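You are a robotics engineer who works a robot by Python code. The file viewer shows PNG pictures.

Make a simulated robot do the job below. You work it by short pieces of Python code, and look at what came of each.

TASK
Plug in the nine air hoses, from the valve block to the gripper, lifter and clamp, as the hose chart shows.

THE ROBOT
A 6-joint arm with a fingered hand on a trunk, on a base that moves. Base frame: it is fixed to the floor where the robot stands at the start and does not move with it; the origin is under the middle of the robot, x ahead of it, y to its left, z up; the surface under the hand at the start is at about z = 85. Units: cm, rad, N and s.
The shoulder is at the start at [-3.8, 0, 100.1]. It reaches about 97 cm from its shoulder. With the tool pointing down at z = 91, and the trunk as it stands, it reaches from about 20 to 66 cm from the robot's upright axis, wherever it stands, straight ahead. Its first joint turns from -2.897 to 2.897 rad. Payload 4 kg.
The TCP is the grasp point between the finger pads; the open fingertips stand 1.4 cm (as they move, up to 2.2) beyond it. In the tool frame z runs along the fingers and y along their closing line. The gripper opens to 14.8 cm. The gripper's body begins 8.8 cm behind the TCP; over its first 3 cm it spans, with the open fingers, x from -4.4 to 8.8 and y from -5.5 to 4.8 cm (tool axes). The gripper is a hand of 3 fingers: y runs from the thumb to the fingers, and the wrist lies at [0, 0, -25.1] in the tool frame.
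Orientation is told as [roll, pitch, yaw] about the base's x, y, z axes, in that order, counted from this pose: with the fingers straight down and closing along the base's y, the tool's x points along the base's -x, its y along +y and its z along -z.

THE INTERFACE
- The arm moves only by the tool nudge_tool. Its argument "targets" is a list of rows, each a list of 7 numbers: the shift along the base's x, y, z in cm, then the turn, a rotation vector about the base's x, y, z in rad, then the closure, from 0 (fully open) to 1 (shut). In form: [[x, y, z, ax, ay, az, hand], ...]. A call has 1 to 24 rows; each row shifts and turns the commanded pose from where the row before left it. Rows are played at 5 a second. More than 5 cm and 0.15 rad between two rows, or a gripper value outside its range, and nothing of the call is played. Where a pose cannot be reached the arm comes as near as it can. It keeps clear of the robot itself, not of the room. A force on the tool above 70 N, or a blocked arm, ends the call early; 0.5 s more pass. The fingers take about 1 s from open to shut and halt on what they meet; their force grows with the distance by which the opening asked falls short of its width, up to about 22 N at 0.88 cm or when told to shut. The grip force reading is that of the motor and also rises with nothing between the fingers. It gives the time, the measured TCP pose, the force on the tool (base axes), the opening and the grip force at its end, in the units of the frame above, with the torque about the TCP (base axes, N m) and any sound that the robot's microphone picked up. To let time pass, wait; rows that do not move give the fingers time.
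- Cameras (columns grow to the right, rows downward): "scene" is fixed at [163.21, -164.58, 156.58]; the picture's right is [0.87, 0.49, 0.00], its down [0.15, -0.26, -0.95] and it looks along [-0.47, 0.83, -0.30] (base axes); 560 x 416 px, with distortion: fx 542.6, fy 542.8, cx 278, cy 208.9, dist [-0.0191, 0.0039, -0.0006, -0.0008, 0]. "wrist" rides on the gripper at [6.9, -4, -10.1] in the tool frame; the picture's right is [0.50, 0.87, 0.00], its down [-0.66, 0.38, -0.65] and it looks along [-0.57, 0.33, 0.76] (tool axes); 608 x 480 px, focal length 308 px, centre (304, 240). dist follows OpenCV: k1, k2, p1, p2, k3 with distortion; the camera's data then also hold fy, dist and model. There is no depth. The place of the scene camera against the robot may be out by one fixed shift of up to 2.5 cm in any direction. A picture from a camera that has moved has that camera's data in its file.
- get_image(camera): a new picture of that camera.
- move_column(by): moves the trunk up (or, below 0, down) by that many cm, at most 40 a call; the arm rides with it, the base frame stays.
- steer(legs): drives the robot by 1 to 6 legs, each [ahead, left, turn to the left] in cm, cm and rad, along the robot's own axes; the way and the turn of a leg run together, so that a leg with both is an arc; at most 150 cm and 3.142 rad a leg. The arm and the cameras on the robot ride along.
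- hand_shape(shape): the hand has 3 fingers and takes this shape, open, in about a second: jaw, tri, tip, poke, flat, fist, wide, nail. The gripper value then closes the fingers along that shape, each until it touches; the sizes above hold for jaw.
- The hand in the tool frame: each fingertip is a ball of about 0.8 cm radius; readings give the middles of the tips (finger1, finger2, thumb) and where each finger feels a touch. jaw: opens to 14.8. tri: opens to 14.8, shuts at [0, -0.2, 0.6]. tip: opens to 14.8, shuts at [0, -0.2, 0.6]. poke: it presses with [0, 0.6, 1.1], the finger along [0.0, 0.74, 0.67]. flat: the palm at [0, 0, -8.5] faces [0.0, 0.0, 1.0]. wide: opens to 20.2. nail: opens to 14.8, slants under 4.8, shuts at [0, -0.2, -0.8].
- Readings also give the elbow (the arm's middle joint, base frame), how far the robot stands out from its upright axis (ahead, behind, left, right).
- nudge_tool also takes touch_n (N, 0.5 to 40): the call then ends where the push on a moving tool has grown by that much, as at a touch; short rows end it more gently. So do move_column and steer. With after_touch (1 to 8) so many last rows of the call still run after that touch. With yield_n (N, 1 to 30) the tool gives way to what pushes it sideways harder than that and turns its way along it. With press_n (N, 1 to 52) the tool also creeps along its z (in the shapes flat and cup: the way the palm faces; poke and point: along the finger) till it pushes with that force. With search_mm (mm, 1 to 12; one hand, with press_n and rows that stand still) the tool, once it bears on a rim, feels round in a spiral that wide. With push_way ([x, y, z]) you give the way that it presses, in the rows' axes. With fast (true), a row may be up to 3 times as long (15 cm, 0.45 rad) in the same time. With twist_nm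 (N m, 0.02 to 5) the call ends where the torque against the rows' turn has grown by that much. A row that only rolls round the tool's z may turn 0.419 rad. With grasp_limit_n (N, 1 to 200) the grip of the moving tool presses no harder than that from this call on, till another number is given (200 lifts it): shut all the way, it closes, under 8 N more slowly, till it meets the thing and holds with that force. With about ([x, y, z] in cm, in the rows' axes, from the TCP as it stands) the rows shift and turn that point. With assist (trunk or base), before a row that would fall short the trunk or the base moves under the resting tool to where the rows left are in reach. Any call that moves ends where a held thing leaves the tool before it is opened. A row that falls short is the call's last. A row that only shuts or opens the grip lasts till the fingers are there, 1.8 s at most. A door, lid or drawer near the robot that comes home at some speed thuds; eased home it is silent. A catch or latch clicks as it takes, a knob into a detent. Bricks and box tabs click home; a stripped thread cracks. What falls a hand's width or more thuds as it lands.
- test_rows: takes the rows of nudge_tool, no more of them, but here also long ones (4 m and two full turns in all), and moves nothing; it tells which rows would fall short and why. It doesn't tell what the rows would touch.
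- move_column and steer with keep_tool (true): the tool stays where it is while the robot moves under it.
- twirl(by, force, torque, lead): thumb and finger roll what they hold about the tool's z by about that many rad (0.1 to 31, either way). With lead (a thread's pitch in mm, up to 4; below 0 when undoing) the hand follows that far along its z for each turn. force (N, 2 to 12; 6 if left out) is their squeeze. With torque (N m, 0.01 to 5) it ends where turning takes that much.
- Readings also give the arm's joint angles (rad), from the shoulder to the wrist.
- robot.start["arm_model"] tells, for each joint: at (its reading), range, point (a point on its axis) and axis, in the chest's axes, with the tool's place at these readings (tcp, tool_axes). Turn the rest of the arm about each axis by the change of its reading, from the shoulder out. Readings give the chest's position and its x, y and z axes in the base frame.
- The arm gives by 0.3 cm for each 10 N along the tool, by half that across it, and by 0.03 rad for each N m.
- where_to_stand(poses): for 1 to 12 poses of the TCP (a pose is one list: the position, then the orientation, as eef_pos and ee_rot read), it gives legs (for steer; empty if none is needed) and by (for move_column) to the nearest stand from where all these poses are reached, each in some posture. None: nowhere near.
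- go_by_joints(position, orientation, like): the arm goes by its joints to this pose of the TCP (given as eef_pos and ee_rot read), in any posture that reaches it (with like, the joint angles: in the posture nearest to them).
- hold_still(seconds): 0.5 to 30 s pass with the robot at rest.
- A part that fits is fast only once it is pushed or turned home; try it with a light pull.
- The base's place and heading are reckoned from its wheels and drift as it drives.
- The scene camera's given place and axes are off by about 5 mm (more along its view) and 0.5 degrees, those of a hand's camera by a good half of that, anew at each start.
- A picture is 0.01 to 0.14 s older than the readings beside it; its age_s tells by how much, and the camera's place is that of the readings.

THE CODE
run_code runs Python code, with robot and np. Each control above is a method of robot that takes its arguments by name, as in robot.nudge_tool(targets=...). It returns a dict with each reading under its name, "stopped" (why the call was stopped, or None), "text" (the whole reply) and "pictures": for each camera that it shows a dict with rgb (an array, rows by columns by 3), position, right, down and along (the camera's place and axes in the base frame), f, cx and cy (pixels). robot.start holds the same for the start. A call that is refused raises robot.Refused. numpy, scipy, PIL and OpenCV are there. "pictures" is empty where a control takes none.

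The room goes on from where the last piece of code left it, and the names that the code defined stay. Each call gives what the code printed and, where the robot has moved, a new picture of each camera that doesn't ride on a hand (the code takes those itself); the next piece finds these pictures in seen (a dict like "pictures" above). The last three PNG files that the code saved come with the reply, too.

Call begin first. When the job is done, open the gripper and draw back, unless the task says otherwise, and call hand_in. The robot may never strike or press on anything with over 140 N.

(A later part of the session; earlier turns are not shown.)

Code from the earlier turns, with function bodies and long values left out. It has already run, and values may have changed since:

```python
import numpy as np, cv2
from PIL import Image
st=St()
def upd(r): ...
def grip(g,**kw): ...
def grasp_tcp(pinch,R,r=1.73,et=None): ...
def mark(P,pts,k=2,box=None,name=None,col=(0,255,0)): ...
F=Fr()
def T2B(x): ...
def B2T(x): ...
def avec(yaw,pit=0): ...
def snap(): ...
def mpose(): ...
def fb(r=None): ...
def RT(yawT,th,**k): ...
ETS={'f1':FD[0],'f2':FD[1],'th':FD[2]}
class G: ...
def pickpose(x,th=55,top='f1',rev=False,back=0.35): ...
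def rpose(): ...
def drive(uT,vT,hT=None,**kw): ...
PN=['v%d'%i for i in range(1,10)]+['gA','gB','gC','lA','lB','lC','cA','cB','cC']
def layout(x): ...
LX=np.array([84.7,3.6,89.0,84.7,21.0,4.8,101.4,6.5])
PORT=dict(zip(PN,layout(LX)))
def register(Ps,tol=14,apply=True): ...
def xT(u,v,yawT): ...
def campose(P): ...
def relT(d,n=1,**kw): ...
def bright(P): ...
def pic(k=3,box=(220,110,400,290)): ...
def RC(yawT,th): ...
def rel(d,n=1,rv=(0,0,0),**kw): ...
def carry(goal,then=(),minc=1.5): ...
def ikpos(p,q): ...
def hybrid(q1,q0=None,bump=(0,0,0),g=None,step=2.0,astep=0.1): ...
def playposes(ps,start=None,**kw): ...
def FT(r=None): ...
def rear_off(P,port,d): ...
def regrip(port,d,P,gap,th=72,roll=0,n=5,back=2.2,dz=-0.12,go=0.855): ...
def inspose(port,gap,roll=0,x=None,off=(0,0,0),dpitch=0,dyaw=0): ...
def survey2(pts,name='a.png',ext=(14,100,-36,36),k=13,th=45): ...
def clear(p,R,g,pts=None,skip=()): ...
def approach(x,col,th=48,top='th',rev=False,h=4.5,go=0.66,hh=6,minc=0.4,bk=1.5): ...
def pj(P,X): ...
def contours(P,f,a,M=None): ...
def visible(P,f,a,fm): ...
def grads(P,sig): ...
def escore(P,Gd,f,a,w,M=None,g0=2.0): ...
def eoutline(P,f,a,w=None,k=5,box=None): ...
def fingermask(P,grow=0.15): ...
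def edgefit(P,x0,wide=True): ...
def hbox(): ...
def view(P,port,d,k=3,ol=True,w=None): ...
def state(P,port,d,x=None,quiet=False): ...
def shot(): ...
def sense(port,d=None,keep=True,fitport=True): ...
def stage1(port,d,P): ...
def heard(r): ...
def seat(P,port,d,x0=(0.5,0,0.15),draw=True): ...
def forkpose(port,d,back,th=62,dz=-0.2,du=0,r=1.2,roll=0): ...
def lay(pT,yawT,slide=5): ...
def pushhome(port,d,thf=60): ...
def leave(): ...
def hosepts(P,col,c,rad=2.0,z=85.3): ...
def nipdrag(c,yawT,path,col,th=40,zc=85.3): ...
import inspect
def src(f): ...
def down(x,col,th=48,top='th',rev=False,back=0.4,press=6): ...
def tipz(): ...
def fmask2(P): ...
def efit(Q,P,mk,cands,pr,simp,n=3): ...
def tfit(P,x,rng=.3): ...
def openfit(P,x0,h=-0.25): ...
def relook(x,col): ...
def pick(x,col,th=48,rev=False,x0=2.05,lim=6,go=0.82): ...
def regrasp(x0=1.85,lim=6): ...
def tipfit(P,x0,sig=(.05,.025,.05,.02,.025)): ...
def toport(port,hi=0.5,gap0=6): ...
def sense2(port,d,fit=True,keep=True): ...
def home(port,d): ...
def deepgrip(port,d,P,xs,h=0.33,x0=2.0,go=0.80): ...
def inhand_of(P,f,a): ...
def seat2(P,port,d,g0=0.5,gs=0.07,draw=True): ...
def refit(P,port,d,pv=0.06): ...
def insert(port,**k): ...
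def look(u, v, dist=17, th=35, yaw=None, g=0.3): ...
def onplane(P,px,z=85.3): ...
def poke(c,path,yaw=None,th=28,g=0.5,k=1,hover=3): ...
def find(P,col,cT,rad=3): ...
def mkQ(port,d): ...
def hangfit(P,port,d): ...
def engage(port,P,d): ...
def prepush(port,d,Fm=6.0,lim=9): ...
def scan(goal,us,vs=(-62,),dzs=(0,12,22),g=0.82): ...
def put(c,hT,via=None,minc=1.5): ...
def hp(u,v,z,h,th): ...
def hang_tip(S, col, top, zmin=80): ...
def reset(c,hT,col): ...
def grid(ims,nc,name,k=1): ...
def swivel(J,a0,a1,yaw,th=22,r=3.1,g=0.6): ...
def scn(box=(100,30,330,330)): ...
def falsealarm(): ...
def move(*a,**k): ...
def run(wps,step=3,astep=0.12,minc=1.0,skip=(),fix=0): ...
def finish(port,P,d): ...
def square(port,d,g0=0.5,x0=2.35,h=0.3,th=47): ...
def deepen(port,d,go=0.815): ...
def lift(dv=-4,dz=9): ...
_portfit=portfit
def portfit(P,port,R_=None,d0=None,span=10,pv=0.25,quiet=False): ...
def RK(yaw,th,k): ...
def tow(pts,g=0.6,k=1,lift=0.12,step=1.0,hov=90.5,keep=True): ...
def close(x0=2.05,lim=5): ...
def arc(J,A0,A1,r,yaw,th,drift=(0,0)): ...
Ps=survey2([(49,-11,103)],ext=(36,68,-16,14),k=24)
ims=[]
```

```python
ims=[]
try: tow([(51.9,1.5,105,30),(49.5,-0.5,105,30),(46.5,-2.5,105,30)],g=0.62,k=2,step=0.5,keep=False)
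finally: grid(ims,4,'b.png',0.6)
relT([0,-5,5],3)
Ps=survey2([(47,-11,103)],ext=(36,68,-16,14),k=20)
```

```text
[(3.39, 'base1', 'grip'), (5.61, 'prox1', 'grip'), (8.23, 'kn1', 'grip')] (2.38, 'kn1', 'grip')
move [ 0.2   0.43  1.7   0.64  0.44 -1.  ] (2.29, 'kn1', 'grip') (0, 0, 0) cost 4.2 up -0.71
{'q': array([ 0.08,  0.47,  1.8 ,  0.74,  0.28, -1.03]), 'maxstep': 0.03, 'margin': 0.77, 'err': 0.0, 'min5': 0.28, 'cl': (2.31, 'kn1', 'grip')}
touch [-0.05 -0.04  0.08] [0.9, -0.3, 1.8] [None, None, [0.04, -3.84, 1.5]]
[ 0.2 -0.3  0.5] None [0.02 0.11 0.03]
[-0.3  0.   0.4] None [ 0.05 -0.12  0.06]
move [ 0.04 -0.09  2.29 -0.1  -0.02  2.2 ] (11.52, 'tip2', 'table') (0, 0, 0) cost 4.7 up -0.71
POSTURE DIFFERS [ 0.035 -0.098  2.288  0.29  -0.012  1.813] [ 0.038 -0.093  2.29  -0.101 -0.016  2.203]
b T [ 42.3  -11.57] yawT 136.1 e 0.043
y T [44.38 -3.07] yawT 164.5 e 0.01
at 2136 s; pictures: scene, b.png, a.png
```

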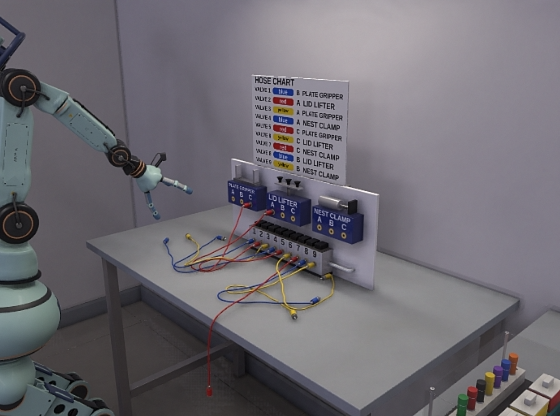

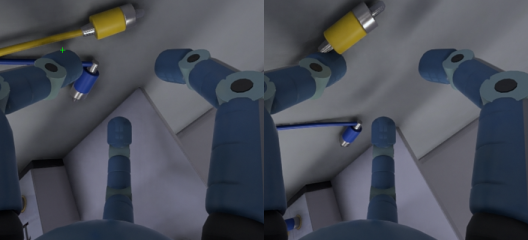

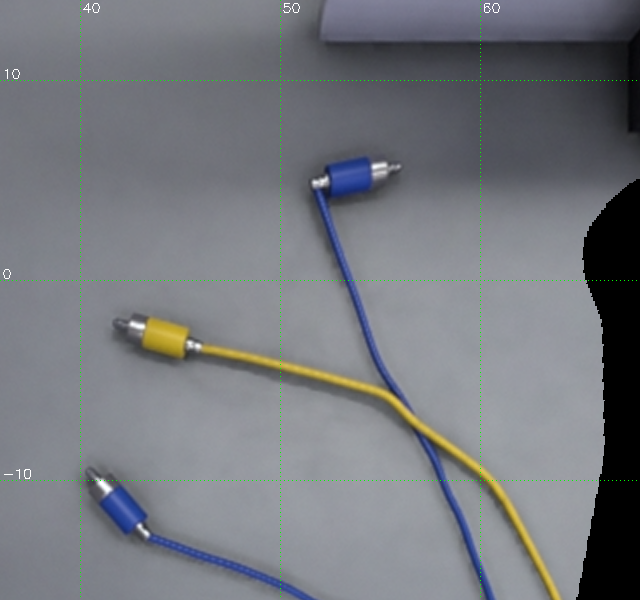

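```python
ims=[]
try:
    x=xT(44.38,-3.07,164.5); x,e=approach(x,'y'); pick(x,'y')
    lift(-4,8); move(hp(56,-9,101,100,50),step=1.5); fb()
    P,d=toport('gA',hi=0.0); ims.append(mark(bright(P),[],1,(120,20,500,410)))
finally: grid(ims,3,'a.png')
```

```text
move [0.43 0.59 1.49 0.95 1.28 0.92] (3.26, 'cam', 'grip') (0, 0, 0) cost 4.8 up -0.67
T [44.43 -2.99] yawT 164.4 e 0.009
T [44.43 -2.95] yawT 164.1 e 1.172
  hover fit [ 0.01 -0.05 -0.01] 1.17
  touch at [0.02 0.   0.24] None
  open fit [ 1.97 -0.02 -0.26  0.    0.  ] 1.16
  closed 1.98 4.1 7.8 [0.6 0.  4.5] [ 0.1  -0.03 -0.25]
  pressed [ 1.2 -0.8  3.8] [ 0.14  0.06 -0.42]
r [1.355 1.528 1.381] z [0.38 0.39 0.39] w 1.93 gf 4.6 F [0.8, 0.2, 0.6] touch [[0.67, 0.55, 0.52], [-0.77, 0.55, 0.51], None] [] stopped in row 4: the held thing left the tool; the commanded pose is now the measured one
   inhand [ 2.119  0.016  0.094 -0.016  0.029] 102
move [0.43 0.06 2.21 1.72 0.51 1.03] (7.3, 'cam', 'grip') (0, 0, 0) cost 2.5 up -0.64
r [1.355 1.528 1.381] z [0.38 0.39 0.39] w 1.93 gf 5.3 F [-0.3, -0.3, -0.6] touch [[0.63, 0.6, 0.51], [-0.74, 0.65, 0.48], None] [] None
move [0.34 0.19 1.94 1.39 0.31 1.54] (5.73, 'tip2', 'grip') (0, 0, 0) cost 1.7 up -0.66
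r [1.355 1.528 1.381] z [0.38 0.39 0.39] w 1.93 gf 4.6 F [-0.4, 0.8, -0.8] touch [[0.7, 0.6, 0.47], [-0.71, 0.61, 0.55], None] [] None
   inhand [ 2.188  0.035 -0.018  0.003  0.062] 117
   port gA d [0.184 0.319 0.109] R 0.95 {'gA': 36, 'gB': 36} rms 0.01
   gap 2.79 tip -0.05 -0.04 rear -0.07 -0.09 yaw -0.3 pitch 0.9 | d [0.18 0.32 0.11] x [ 2.19  0.03 -0.01 -0.    0.07] s 120 F [0.2 0.4 0.5]
at 2165 s; pictures: scene, a.png
```

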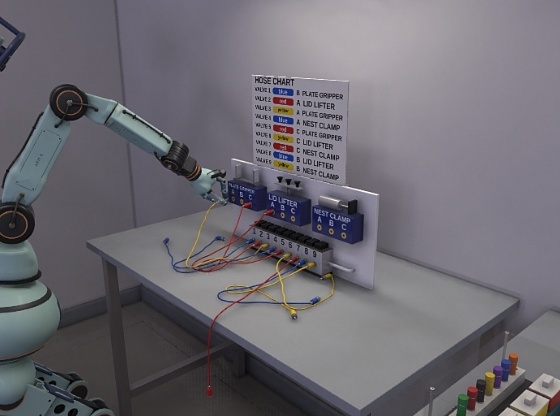

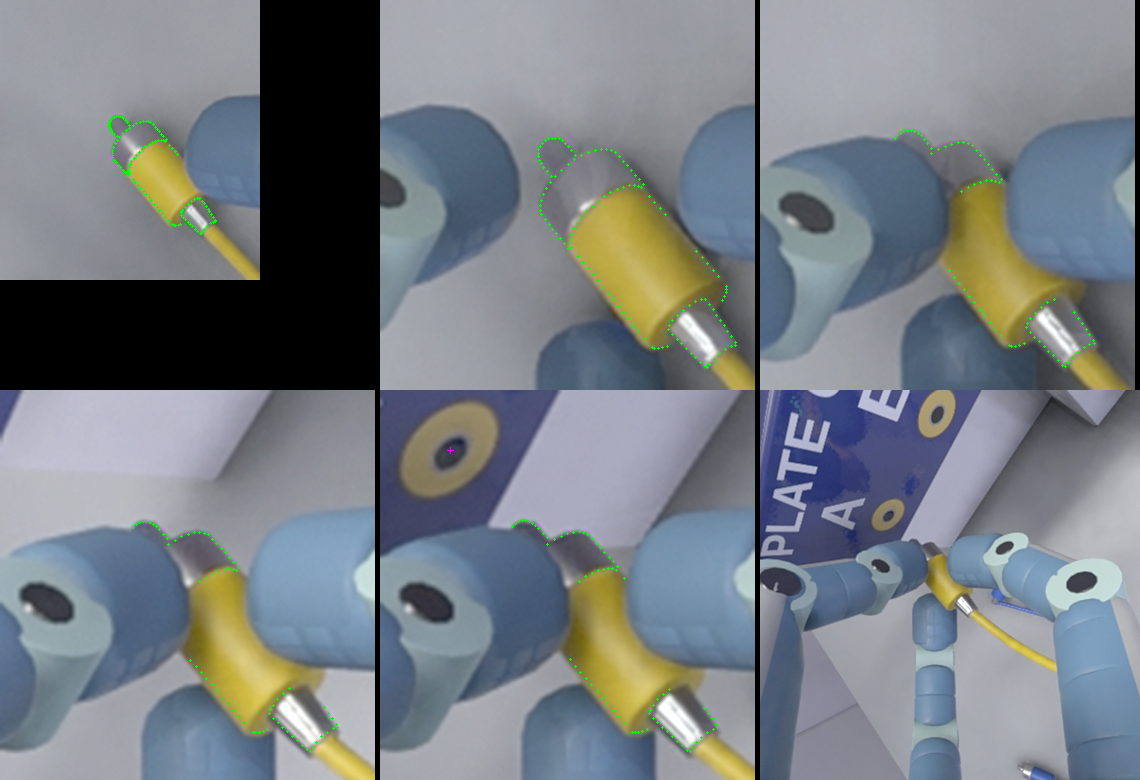

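```python
ims=[]
try: d=finish('gA',P,d)
finally: grid(ims,4,'b.png',0.7)
leave(); relT([0,-7,2],3)
Ps=survey2([(52,-15,106)],ext=(34,80,-30,16),k=18)
```

```text
gap 2.02 tip 0.05 -0.11 rear 0.09 -0.08 yaw 0.8 pitch -0.6 | d [0.16 0.32 0.11] x [ 2.19  0.04 -0.    0.01  0.07] s 109 F [0.7 0.4 0.3]
   gap 1.32 tip -0.10 0.10 rear -0.11 0.09 yaw -0.3 pitch 0.1 | d [0.16 0.35 0.12] x [ 2.19  0.04 -0.    0.01  0.07] s 109 F [-0.1  0.3 -0.2]
   gap 0.81 tip -0.00 -0.04 rear -0.01 -0.04 yaw -0.3 pitch 0.1 | d [0.21 0.37 0.13] x [ 2.19  0.04 -0.    0.01  0.07] s 109 F [-0.1 -0.3 -0.4]
   gap 0.72 tip 0.02 -0.01 rear 0.01 -0.02 yaw -0.2 pitch 0.2 | d [0.21 0.3  0.12] x [ 2.19  0.04 -0.    0.01  0.07] s 109 F [-0.2 -1.8 -0.4]
   gap 0.61 tip 0.00 0.03 rear -0.01 0.02 yaw -0.2 pitch 0.2 | d [0.19 0.44 0.13] x [ 2.19  0.04 -0.    0.01  0.07] s 109 F [ 0.2 -2.7 -0.5]
   prepush [[-0.1, -4.0, -0.0], [-0.4, -5.6, 0.5], [0.0, -6.1, 0.4]]
   gap 0.62 tip -0.02 0.13 rear 0.14 0.09 yaw 2.8 pitch 0.8 | d [0.19 0.44 0.13] x [ 1.99  0.05 -0.03  0.06  0.08] s 85 F [ 0.  -6.1  0.4]
   seat gA: gap 0.58 yaw 3.6 pitch 4.9 off -0.03 -0.00 score 140/101 inhand [ 2.37 -0.1  -0.26  0.08  0.13]
   seat gA: gap 0.61 yaw 3.9 pitch 3.0 off -0.01 -0.03 score 128/88 inhand [ 2.4  -0.02  0.48  0.07  0.  ]
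r [1.499 1.5   1.48 ] z [0.54 0.6  0.63] w 1.57 gf 7.9 F [-0.1, 0.3, 1.0] touch [[0.72, 0.72, 0.4], [-0.74, 0.58, 0.49], [-0.12, -1.18, 0.86]] [] None
   gap 0.61 tip 0.11 0.05 rear 0.17 -0.29 yaw 1.1 pitch 6.1 | d [0.19 0.29 0.08] x [2.37 0.   0.34 0.02 0.06] s 84 F [-0.3  0.7  0.7]
   push [[0, -2, 2], [0, -7, 4], [0, -9, 2], [0, -12, 3], [0, -9, 3], ['heard: snap']] [-0.04  0.68  0.45] None
   pull [-1.4, -0.4, 2.4, 4.3]
   seat gA: gap 0.14 yaw 2.5 pitch 0.3 off -0.02 0.00 score 133/84
['gA', 'gC', 'lA', 'v1', 'v2', 'v3', 'v4', 'v5', 'v6', 'v7', 'v8', 'v9']
move [ 0.15 -0.24  2.35  0.19  0.07  1.93] (14.01, 'tip2', 'gtop') (0, 0, 0) cost 2.2 up -0.67
b T [ 42.27 -11.56] yawT 135.7 e 0.041
at 2206 s; pictures: scene, b.png, a.png
```

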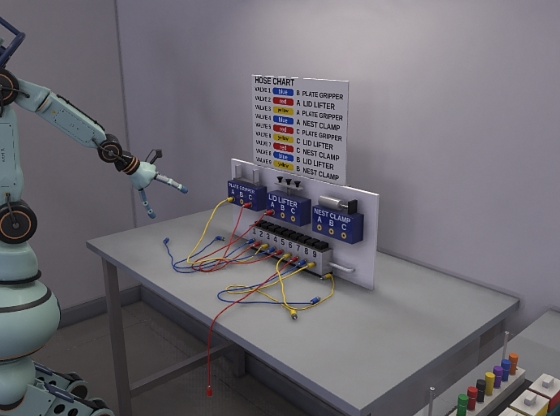

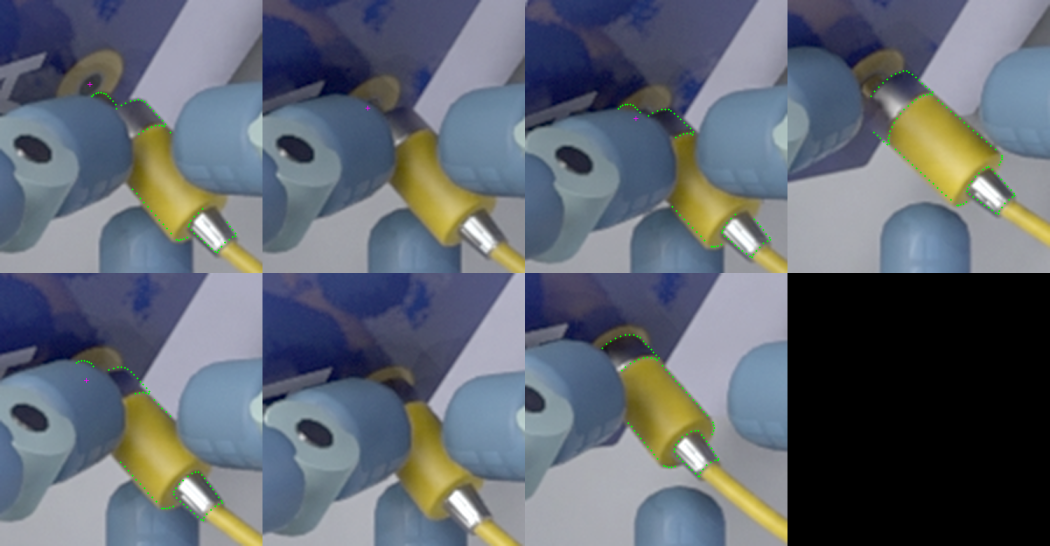

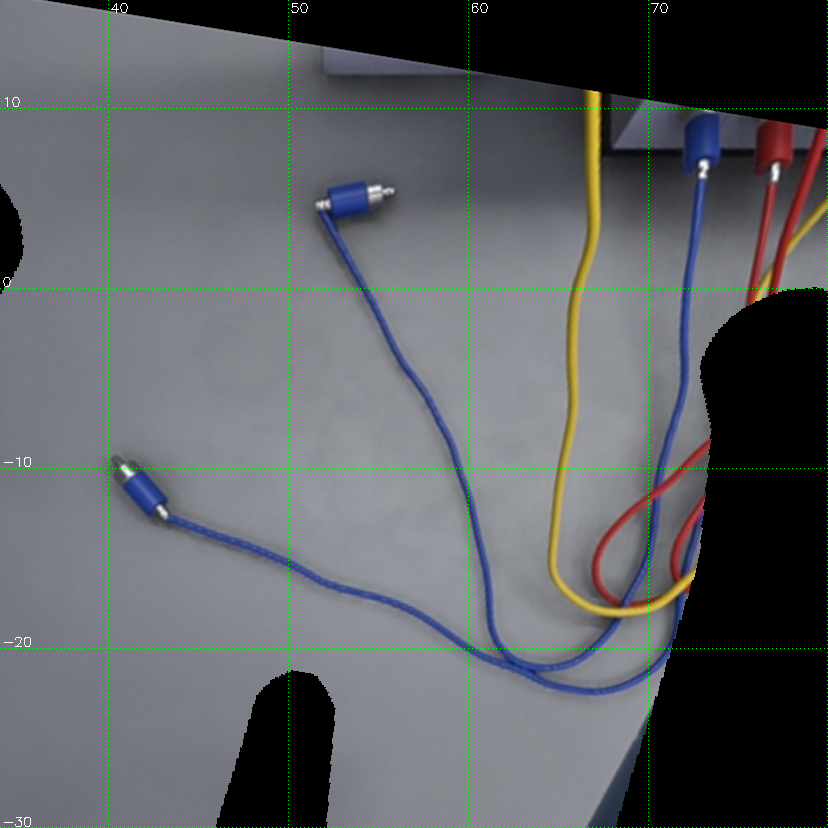

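```python
ims=[]
x=find(Ps[0],'b',(53.2,4.6),2)
pg,Rg=pickpose(x,39,'th'); hv=pg+[0,0,3.2]-2.5*avec(x[2]); print(clear(hv,Rg,0.7),clear(pg,Rg,0.82,None,('table',)))
try:
    grip(0.7); move((hv-5*avec(x[2])+[0,0,2],Rg),then=[(hv,Rg),(pg+[0,0,.3],Rg)],step=3,astep=0.13); run([(hv,Rg)],minc=0.8)
    x,e=relook(x,'b'); pick(x,'b',th=39,x0=1.75)
finally: grid(ims,3,'a.png')
```

```text
T [52.76  3.73] yawT 31.6 e 0.707
(2.77, 'tip0', 'table') (5.4, 'kn2', 'grip')
move [-0.24  0.53  1.62  2.15 -0.85  1.93] (4.92, 'tip1', 'table') (0, 0, 0) cost 4.8 up -0.66
T [53.35  4.46] yawT 13.7 e 0.23
T [53.37  4.49] yawT 14.3 e 1.091
  hover fit [-0.08  0.01  0.01] 0.92
  touch at [ 0.03 -0.14  0.19] [None, [-1.52, 1.38, 1.53], None]
  open fit [ 1.78 -0.06 -0.27  0.02 -0.01] 0.99
  closed 2.0 4.0 6.9 [-0.6 -0.8  4.5] [-0.05 -0.16 -0.06]
  pressed [-1.2 -1.1  5.5] [-0.1  -0.11 -0.28]
r [1.588 1.544 1.341] z [0.46 0.53 0.51] w 1.75 gf 3.1 F [-0.2, -0.5, 0.1] touch [[0.79, 0.61, 0.65], [-0.65, 0.67, 0.43], None] [] None
   inhand [ 1.856  0.011  0.352 -0.087  0.04 ] 72
at 2227 s; pictures: scene, a.png
```

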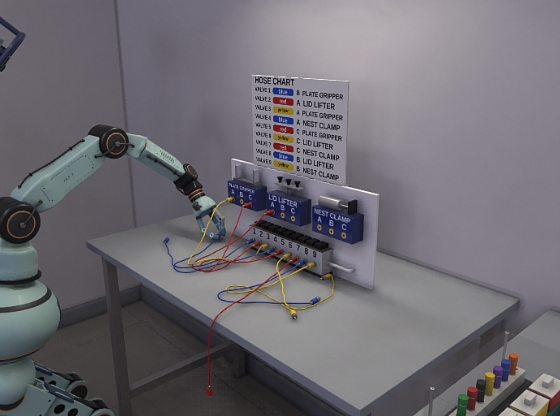

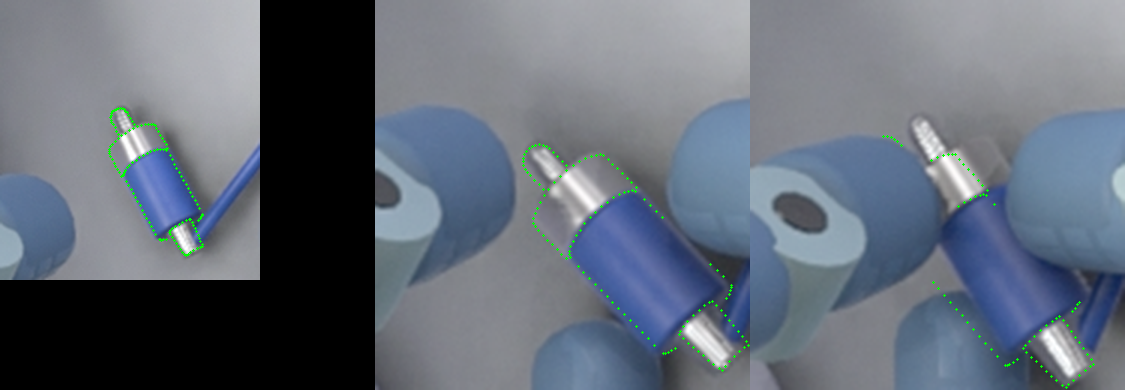

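```python
ims=[]
try:
    grip(0.95,grasp_limit_n=4); relT([-4,-3,0.8],5); fb()
    move(hp(45,-3,88.0,128,42),step=0.8,astep=0.07,minc=0.8); fb(); pic(2,(170,80,450,340))
    G.x=np.array([2.0,0,0,0,0.2]); reset((44.7,-2.6),128,'b')
finally: grid(ims,3,'a.png',0.8)
```

```text
r [1.439 1.417 1.085] z [0.49 0.53 0.38] w 1.33 gf 3.9 F [-0.4, 0.0, -0.1] touch [[0.8, 0.54, 0.62], [-0.69, 0.63, 0.5], [0.2, -0.6, 0.92]] [] stopped in row 1: the held thing left the tool; the commanded pose is now the measured one
move [0.22 0.45 1.93 1.48 0.58 0.96] (1.03, 'tip1', 'table') (0, 0, 0) cost 4.7 up -0.74
r [1.549 1.417 1.02 ] z [0.58 0.53 0.37] w 1.26 gf 3.0 F [0.8, -0.1, 0.1] touch [[0.81, 0.57, 0.7], [-0.75, 0.67, 0.42], None] [] None
down [-0.07  0.07 -0.12]
T [44.53 -2.34] yawT 121.9 e 1.08
move [0.25 0.36 2.07 1.74 0.62 0.77] (3.41, 'tip0', 'table') (0, 0, 0) cost 1.1 up -0.67
T [44.58 -2.35] yawT 127.9 e 0.099
T [44.58 -2.33] yawT 121.2 e 1.267
  hover fit [-0.03 -0.01  0.01] 1.18
  touch at [0.06 0.09 0.22] [[1.92, 1.64, 1.2], [-1.84, 1.46, 1.25], None]
  open fit [ 1.9   0.09 -0.25 -0.    0.  ] 1.14
  closed 2.22 3.8 8.0 [-0.   0.1  0.7] [ 0.07  0.   -0.15]
  pressed [ 0.9 -1.   4.4] [ 0.12  0.03 -0.38]
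r [1.459 1.509 1.31 ] z [0.39 0.38 0.43] w 2.04 gf 5.0 F [0.3, 0.7, 0.2] touch [[0.73, 0.71, 0.49], [-0.77, 0.52, 0.51], None] [] stopped in row 3: the held thing left the tool; the commanded pose is now the measured one
   inhand [ 2.201  0.017 -0.035  0.028  0.013] 86
at 2260 s; pictures: scene, a.png
```

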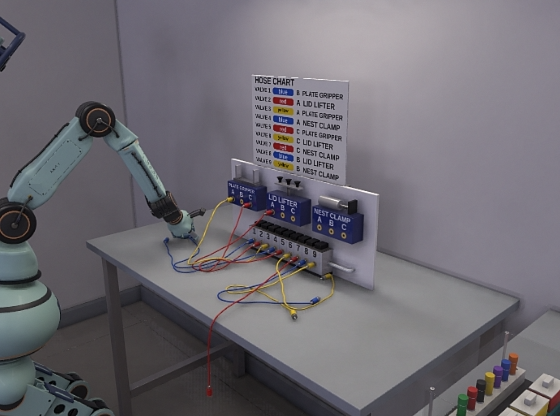

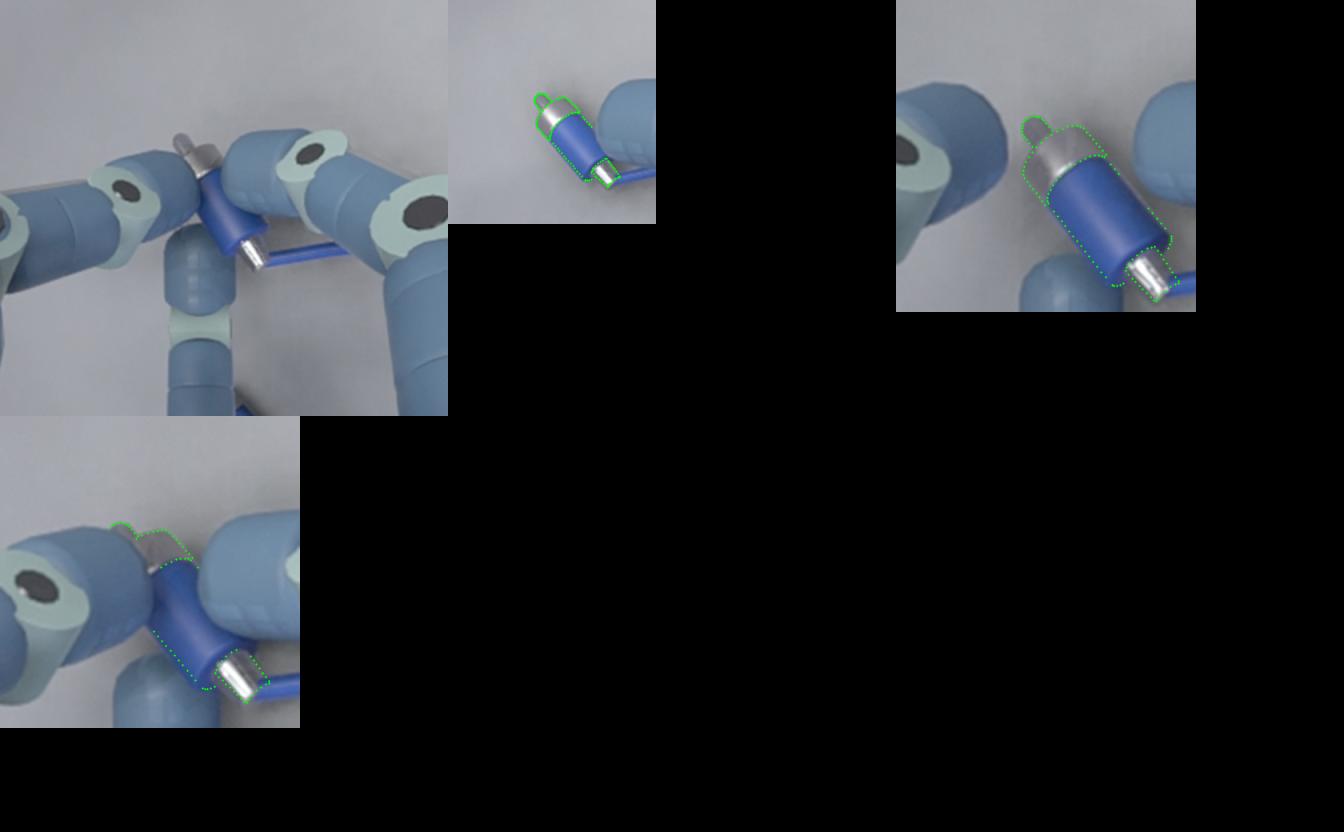

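```python
ims=[]
try:
    lift(-5,9); move(hp(52,-13,104,105,50),step=1.5); move(hp(63.5,-11,104,92,50),step=1.5); fb()
    P,d=toport('gB',hi=0.8); ims.append(mark(bright(P),[],1,(120,20,500,410)))
finally: grid(ims,3,'a.png')
```

```text
move [ 0.41 -0.1   2.3   1.57  0.55  1.15] (10.13, 'tip0', 'table') (0, 0, 0) cost 1.1 up -0.64
move [0.58 0.02 2.17 1.57 0.53 1.22] (13.36, 'tip2', 'gA') (0, 0, 0) cost 0.5 up -0.64
r [1.459 1.509 1.31 ] z [0.39 0.38 0.43] w 2.04 gf 5.6 F [-0.5, -0.5, -1.1] touch [[0.69, 0.75, 0.54], [-0.75, 0.53, 0.55], None] [] None
move [0.43 0.21 1.9  1.37 0.36 1.55] (5.24, 'tip0', 'gC') (0, 0, 0) cost 1.4 up -0.65
r [1.459 1.509 1.31 ] z [0.39 0.38 0.43] w 2.04 gf 4.5 F [-0.2, -0.3, -0.7] touch [[0.74, 0.73, 0.46], [-0.78, 0.65, 0.44], None] [] None
   inhand [ 2.222  0.043 -0.048  0.04  -0.021] 99
   port gB d [0.175 0.43  0.096] R 0.95 {'gB': 36} rms 0.009
   gap 2.80 tip -0.11 0.05 rear -0.13 0.03 yaw -0.3 pitch 0.4 | d [0.18 0.43 0.1 ] x [ 2.22  0.04 -0.05  0.04 -0.01] s 122 F [-0.5  0.4 -0.8]
at 2278 s; pictures: scene, a.png
```

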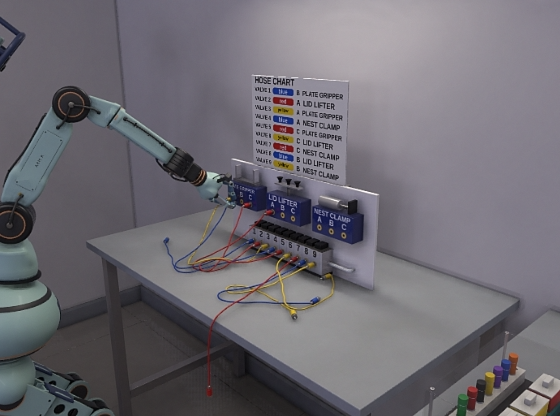

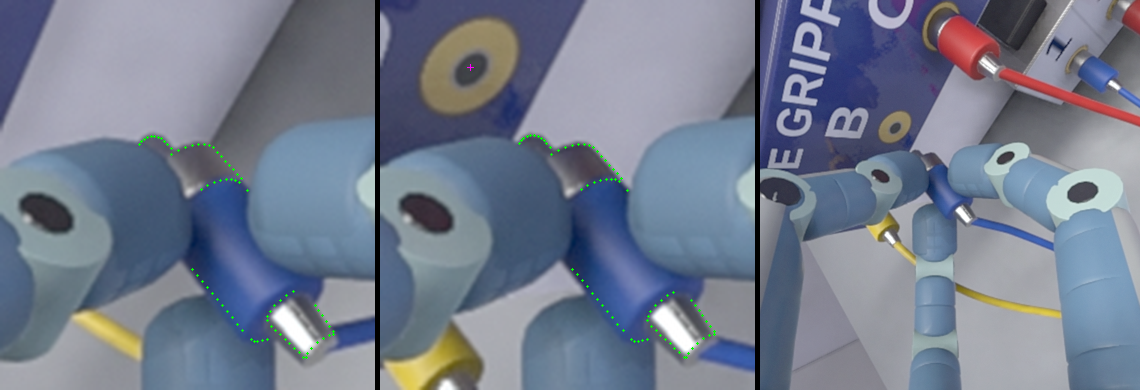

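```python
G.fixv=None
def portfit(P,port,R_=None,d0=None,span=10,pv=0.25,quiet=False):
    if G.fixv is not None:
        d0=np.array([.15,0,.15] if d0 is None else d0,float); d0[1]=G.fixv
        return _portfit(P,port,None,d0,3,0.01,quiet)
    return _portfit(P,port,0.95 if (R_ is not None and port[0]!='v') else R_,d0,span,pv,quiet)
G.fixv=0.3
d=portfit(P,'gB',0.92,d); state(P,'gB',d)
ims=[]
try: d=finish('gB',P,d)
finally: grid(ims,4,'a.png',0.8); G.fixv=None
```

```text
port gB d [0.254 0.3   0.223] R 0.937 {'gB': 36} rms 0.005
   gap 2.67 tip -0.19 -0.08 rear -0.21 -0.10 yaw -0.3 pitch 0.4 | d [0.25 0.3  0.22] x [ 2.22  0.04 -0.05  0.04 -0.01] s 122 F [-0.5  0.4 -0.8]
   gap 1.96 tip 0.09 0.08 rear 0.05 0.03 yaw -0.7 pitch 0.8 | d [0.26 0.3  0.18] x [ 2.23  0.05 -0.04  0.03  0.01] s 108 F [-0.1 -0.4 -0.2]
   gap 1.48 tip 0.05 0.08 rear 0.06 0.07 yaw 0.2 pitch 0.1 | d [0.22 0.3  0.16] x [ 2.23  0.05 -0.04  0.03  0.01] s 108 F [0.4 0.6 0.4]
   gap 0.70 tip 0.12 0.15 rear 0.14 0.15 yaw 0.2 pitch 0.1 | d [0.16 0.3  0.02] x [ 2.23  0.05 -0.04  0.03  0.01] s 108 F [-0.8 -0.5 -0.5]
   gap 0.51 tip 0.03 0.10 rear 0.04 0.10 yaw 0.1 pitch 0.1 | d [0.19 0.3  0.19] x [ 2.23  0.05 -0.04  0.03  0.01] s 108 F [ 0.1 -3.3  0.2]
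   prepush [[-0.2, -5.0, 0.0], [-0.3, -5.8, -0.0], [0.1, -7.8, 0.3]]
   gap 0.44 tip -0.02 0.02 rear -0.00 -0.01 yaw 0.2 pitch 0.5 | d [0.19 0.3  0.19] x [ 2.04  0.06 -0.07  0.03  0.02] s 75 F [ 0.1 -7.8  0.3]
   seat gB: gap 0.58 yaw 2.8 pitch -3.3 off -0.04 0.02 score 130/101 inhand [ 2.39  0.06  0.01  0.07 -0.07]
   seat gB: gap 0.60 yaw 2.5 pitch -3.4 off -0.02 0.02 score 129/96 inhand [ 2.37 -0.01  0.43  0.04 -0.06]
r [1.393 1.382 1.39 ] z [0.55 0.48 0.51] w 1.65 gf 7.6 F [-0.2, 1.8, 0.6] touch [[0.68, 0.62, 0.53], [-0.74, 0.54, 0.36], [-0.1, -0.93, 0.92]] [] None
   gap 0.67 tip 0.08 0.20 rear 0.12 0.17 yaw 0.7 pitch 0.7 | d [0.14 0.3  0.08] x [2.23 0.01 0.38 0.01 0.01] s 93 F [0.3 1.1 0.4]
   push [[0, -2, 2], [1, -6, 2], [-1, -8, 1], [1, -13, 1], [1, -9, 2], ['heard: snap']] [-0.03  0.78  0.15] None
   pull [0.2, 3.0]
   seat gB: gap 0.06 yaw -1.0 pitch 1.4 off -0.02 0.04 score 120/83
['gA', 'gB', 'gC', 'lA', 'v1', 'v2', 'v3', 'v4', 'v5', 'v6', 'v7', 'v8', 'v9']
at 2311 s; pictures: scene, a.png
```

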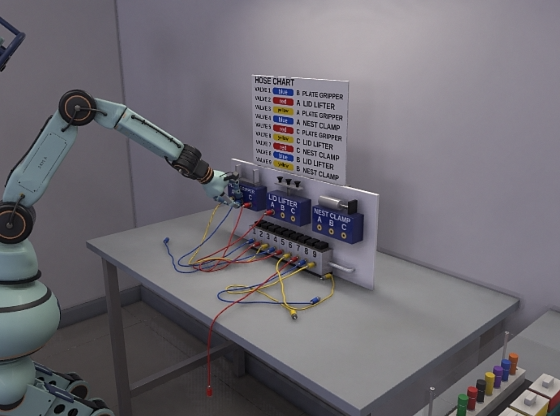

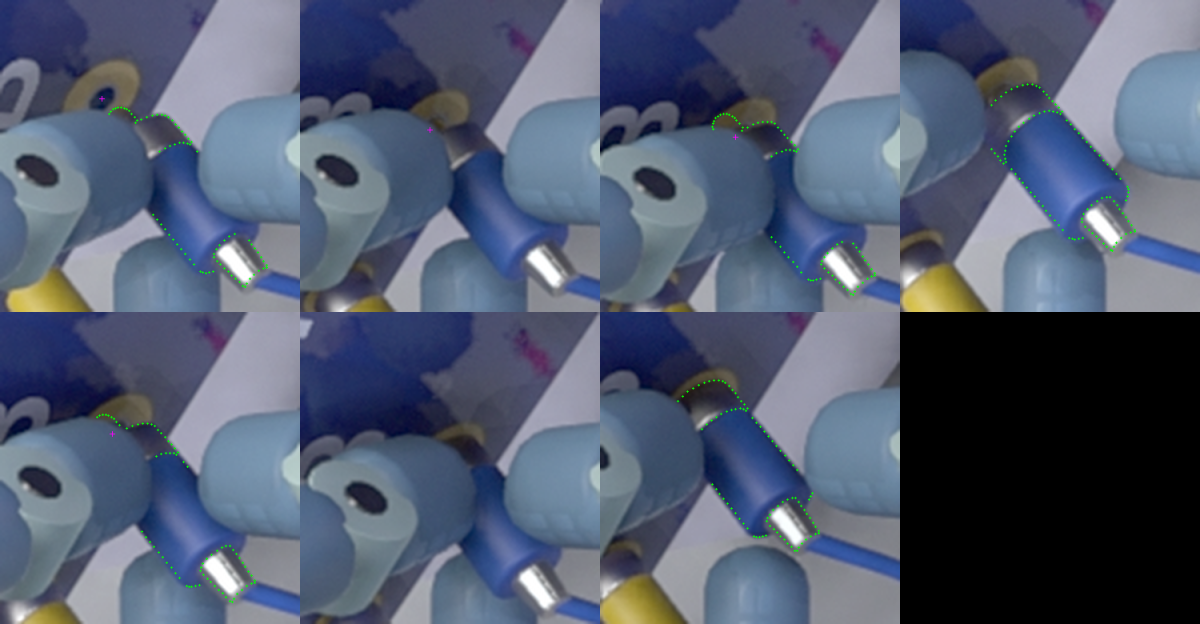

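```python
leave(); relT([0,-8,4],3)
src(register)
move((T2B([52,-14,114]),RC(82,45)),step=3,astep=0.13,minc=2)
drive(45,-62); drive(71,-62,90); drive(71,-60)
```

```text
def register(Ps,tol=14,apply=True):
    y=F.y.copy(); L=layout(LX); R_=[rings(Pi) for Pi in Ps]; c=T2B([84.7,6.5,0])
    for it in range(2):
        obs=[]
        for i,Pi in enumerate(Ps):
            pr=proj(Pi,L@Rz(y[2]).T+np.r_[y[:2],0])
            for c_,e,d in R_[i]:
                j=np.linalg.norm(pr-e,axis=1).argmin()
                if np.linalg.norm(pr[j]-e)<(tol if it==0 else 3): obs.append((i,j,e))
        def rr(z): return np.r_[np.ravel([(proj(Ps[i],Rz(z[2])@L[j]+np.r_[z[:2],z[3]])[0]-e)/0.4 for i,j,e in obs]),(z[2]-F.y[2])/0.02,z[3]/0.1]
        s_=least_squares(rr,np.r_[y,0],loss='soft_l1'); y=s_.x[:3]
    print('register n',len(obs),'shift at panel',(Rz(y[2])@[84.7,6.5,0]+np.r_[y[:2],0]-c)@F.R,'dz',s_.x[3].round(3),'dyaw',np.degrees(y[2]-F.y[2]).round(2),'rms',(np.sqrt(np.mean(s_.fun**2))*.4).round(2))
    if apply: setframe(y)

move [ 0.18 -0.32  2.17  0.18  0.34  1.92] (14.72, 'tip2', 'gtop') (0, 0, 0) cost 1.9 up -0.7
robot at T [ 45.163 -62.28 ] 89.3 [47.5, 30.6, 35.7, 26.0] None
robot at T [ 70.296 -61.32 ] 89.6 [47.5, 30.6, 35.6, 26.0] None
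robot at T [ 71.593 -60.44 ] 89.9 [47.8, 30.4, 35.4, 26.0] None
at 2322 s; pictures: scene
```

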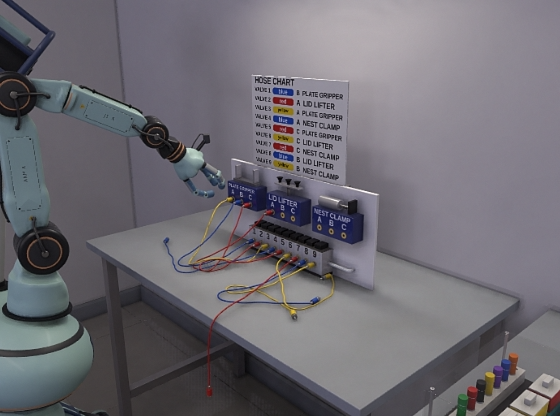

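```python
print(PN, np.abs(layout(LX)-np.array([PORT[n] for n in PN])).max())
exec(inspect.getsource(register).replace("if np.linalg.norm(pr[j]-e)<","if PN[j] not in DONE and np.linalg.norm(pr[j]-e)<"))
grip(0); move((T2B([88,-18,112]),RC(65,55)),step=3,astep=0.13,minc=2); rel([0,0,0],1); P=snap(); register([P],25)
Image.fromarray(bright(P)['rgb']).save('b.png')
Ps=survey2([(90,-17,108),(110,-12,107)],ext=(72,132,-36,16),k=20)
```

```text
['v1', 'v2', 'v3', 'v4', 'v5', 'v6', 'v7', 'v8', 'v9', 'gA', 'gB', 'gC', 'lA', 'lB', 'lC', 'cA', 'cB', 'cC'] 0.0
move [ 0.33 -0.32  2.34  1.44 -0.06  0.76] (18.31, 'tip2', 'gtop') (0, 0, 0) cost 3.1 up -0.57
POSTURE DIFFERS [ 0.337 -0.314  2.349  1.141 -0.044  1.061] [ 0.326 -0.316  2.345  1.441 -0.056  0.761]
register n 2 shift at panel [-0.582  0.606  0.   ] dz 0.011 dyaw 0.48 rms 0.1
move [ 0.4  -0.18  2.23  0.38  0.15  1.76] (16.12, 'tip1', 'table') (0, 0, 0) cost 2.0 up -0.59
move [0.66 0.2  1.79 0.35 0.24 1.83] (10.75, 'tip2', 'clamp') (0, 0, 0) cost 1.3 up -0.71
b T [111.6  -6.9] yawT 88.7 e 0.119
y T [112.92 -16.21] yawT -29.9 e 0.016
at 2329 s; pictures: scene, b.png, a.png
```

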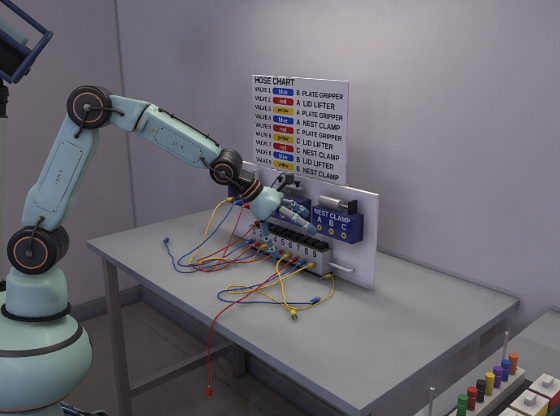

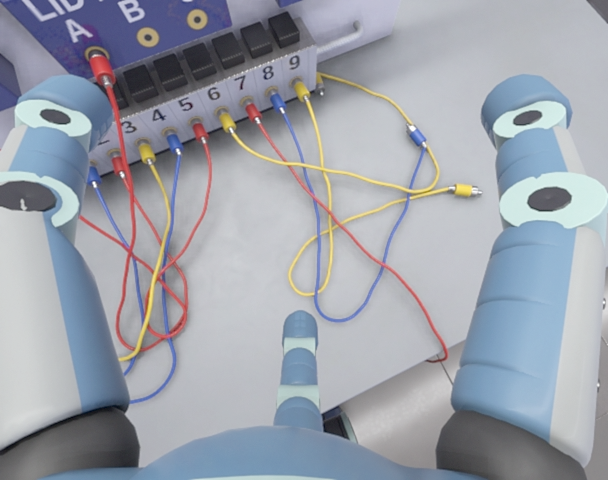

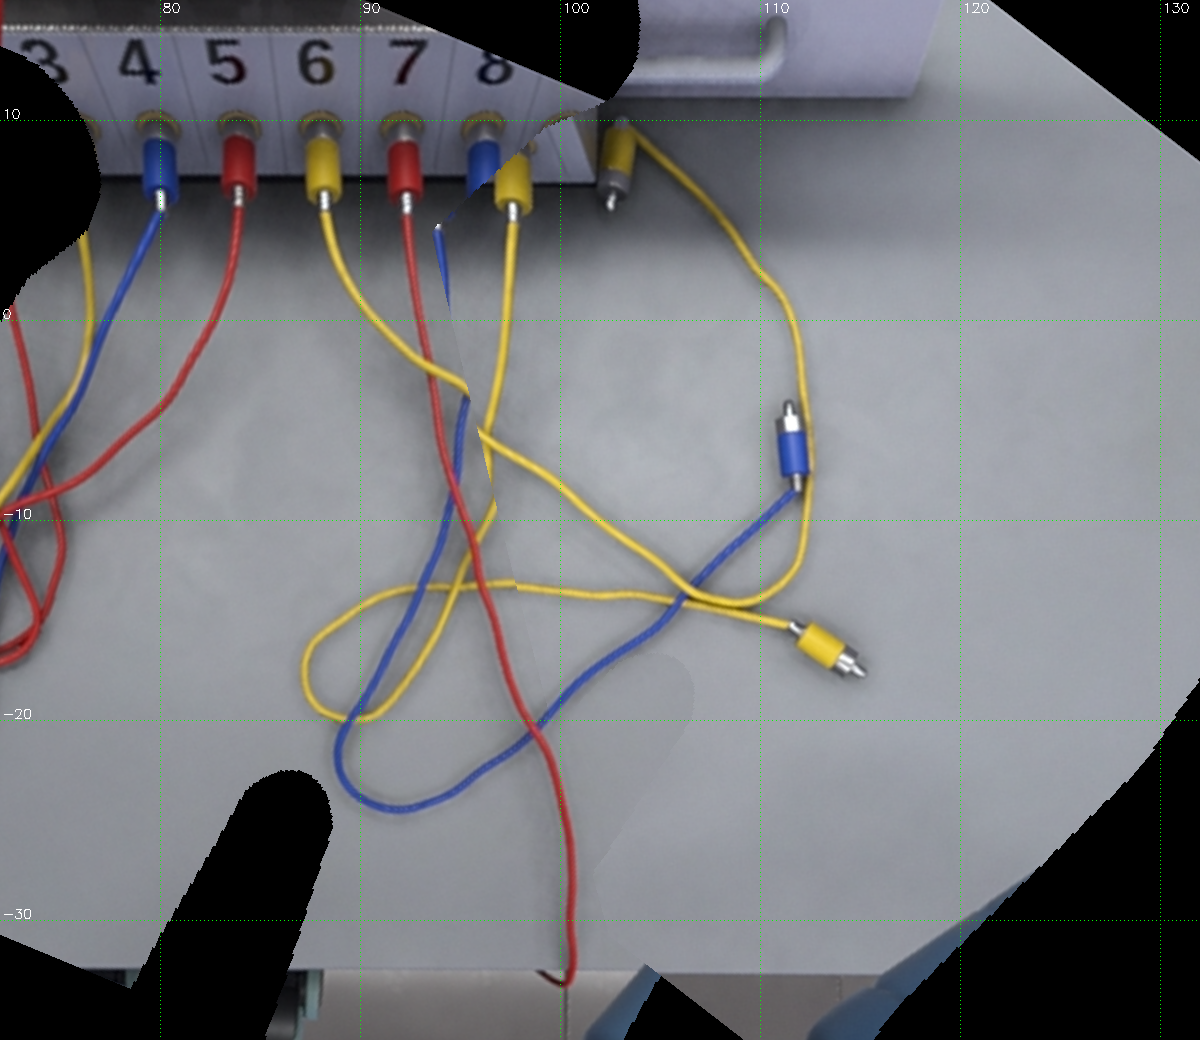

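```python
def reg2(uT=98):
    ur=B2T(rpose()[0])[0]; yw=np.degrees(np.arctan2(66,uT-ur)); a=avec(np.radians(yw))
    if st.g>0.3: grip(0.3)
    move((T2B([uT-24*a[0],6.5-24*a[1],110]),RC(yw,76)),step=3,astep=0.13,minc=2); grip(0); rel([0,0,0],1); P=snap(); register([P],25); return P
move((T2B([80,-16,114]),RC(78,45)),step=3,astep=0.13,minc=2)
drive(71,-64); drive(109,-64,90); drive(109,-61)
r=upd(robot.move_column(by=-9)); P=reg2()
Image.fromarray(bright(P)['rgb']).save('b.png')
```

```text
move [ 0.18 -0.31  2.16  0.02  0.33  2.11] (11.49, 'tip2', 'clamp') (0, 0, 0) cost 2.1 up -0.71
robot at T [ 70.843 -64.002] 89.3 [50.9, 30.6, 35.6, 26.0] None
robot at T [107.537 -63.614] 90.3 [50.9, 30.6, 35.6, 26.0] None
robot at T [108.739 -60.874] 89.9 [50.8, 30.6, 35.7, 26.0] None
move [-0.17 -0.46  2.49  0.03 -0.43  2.03] (13.24, 'tip1', 'table') (0, 0, 0) cost 1.6 up -0.24
register n 5 shift at panel [-1.126 -0.231  0.   ] dz 0.162 dyaw 0.6 rms 0.22
at 2344 s; pictures: scene, b.png
```

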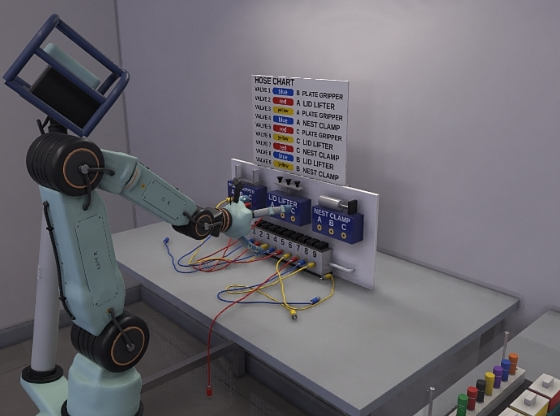

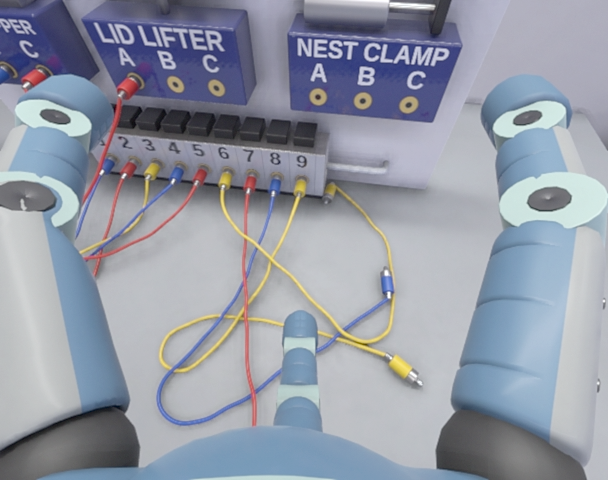

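```python
for px in ((372,221),(384,236),(388,250)): print(onplane(P,px).round(2))
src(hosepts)
def nipdrag(c,yawT,path,col,th=42,zc=85.3):
    pp=lambda c,z,yw=yawT: (grasp_tcp(T2B([c[0],c[1],z]),RT(yw,th,top='th'),1.0,ETS['th']),RT(yw,th,top='th'))
    R=RT(yawT,th,top='th'); grip(0.84,grasp_limit_n=8)
    move((pp(c,91)[0]-4*F.R@avec(np.radians(yawT)),R),then=[pp(c,88.5),pp(c,86)],step=3,astep=0.13); run([pp(c,88.3)],minc=0.3)
    P=snap(); m,an=hosepts(P,col,c,1.5,zc); print('hose at',m,an); ims.append(mark(P,[T2B(m)],2,(200,100,420,340)))
    rel(pp(m,87.2)[0]-campose(P)[0],3)
    r=rel([0,0,-2.0],7,touch_n=3); print(B2T(mpose()[0]),r['force'],r.get('touch'))
    grip(1.0); r=rel([0,0,-0.3],3,touch_n=2); fb()
    for dlt in path:
        r=relT(list(dlt)+[0],int(np.linalg.norm(dlt)/0.7)+1); fb(); ims.append(mark(snap(),[],1,(100,60,540,460)))
    grip(0.8); rel([0,0,4],3)
c=onplane(P,(384,236))[:2]; ims=[]
try: nipdrag(c,118,[(5,-2),(5,-3),(4,-3)],'y')
finally: grid(ims,4,'a.png',0.8)
```

```text
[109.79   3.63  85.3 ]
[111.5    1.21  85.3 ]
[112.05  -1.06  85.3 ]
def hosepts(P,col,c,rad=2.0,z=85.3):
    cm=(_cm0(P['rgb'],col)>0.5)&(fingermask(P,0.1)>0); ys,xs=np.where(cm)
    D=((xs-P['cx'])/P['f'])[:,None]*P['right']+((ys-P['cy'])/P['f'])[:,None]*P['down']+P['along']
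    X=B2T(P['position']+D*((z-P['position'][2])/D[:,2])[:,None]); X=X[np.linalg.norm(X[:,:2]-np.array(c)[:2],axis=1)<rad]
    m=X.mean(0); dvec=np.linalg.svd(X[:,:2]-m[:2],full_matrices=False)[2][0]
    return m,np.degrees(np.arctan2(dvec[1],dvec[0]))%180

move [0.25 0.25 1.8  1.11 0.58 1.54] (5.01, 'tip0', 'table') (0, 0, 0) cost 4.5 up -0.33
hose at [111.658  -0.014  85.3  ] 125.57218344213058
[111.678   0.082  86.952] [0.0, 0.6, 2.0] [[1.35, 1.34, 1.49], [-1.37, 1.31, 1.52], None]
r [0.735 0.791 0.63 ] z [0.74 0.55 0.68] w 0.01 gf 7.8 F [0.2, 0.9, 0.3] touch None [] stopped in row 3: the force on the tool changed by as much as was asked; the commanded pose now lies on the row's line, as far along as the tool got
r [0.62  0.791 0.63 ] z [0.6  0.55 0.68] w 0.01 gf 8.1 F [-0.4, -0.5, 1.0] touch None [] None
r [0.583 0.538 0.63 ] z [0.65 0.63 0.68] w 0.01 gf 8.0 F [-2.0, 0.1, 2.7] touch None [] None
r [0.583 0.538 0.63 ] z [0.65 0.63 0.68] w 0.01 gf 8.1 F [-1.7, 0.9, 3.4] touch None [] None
at 2364 s; pictures: scene, a.png
```

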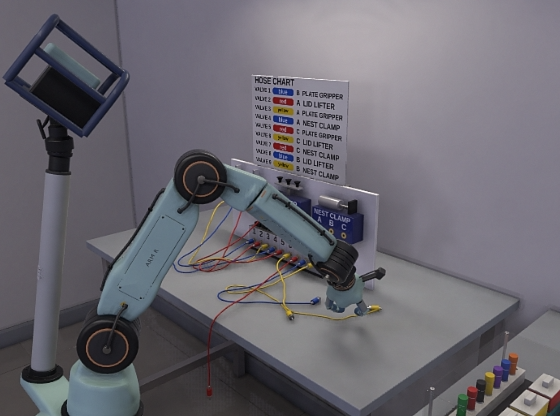

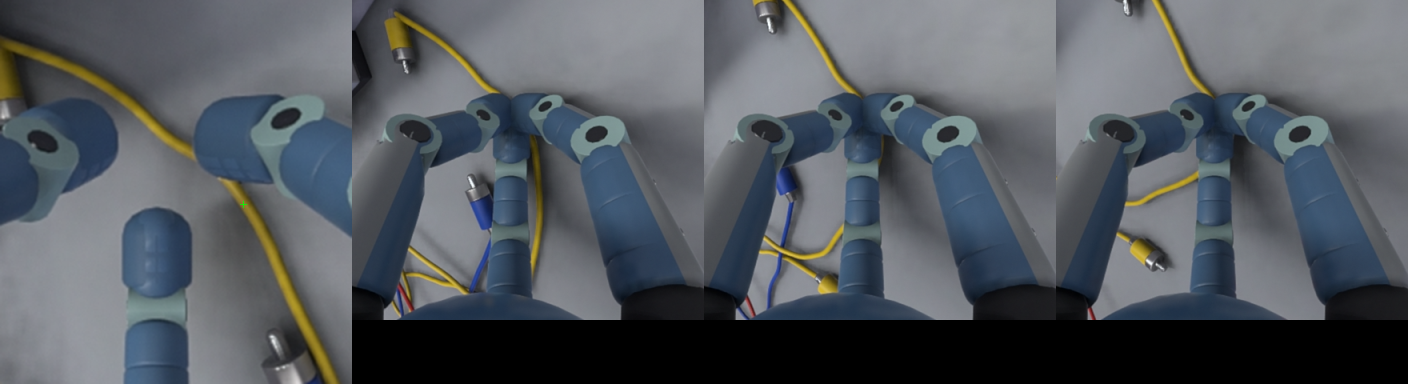

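```python
relT([0,-4,9],3)
Ps=survey2([(117,-13,106)],ext=(92,140,-34,16),k=20)
```

```text
move [ 0.15 -0.26  2.07  0.06  0.35  2.06] (13.13, 'tip1', 'table') (0, 0, 0) cost 3.2 up -0.71
b T [111.74  -6.59] yawT 87.9 e 0.106
y T [112.56 -17.02] yawT -26.8 e 0.011
at 2370 s; pictures: scene, a.png
```

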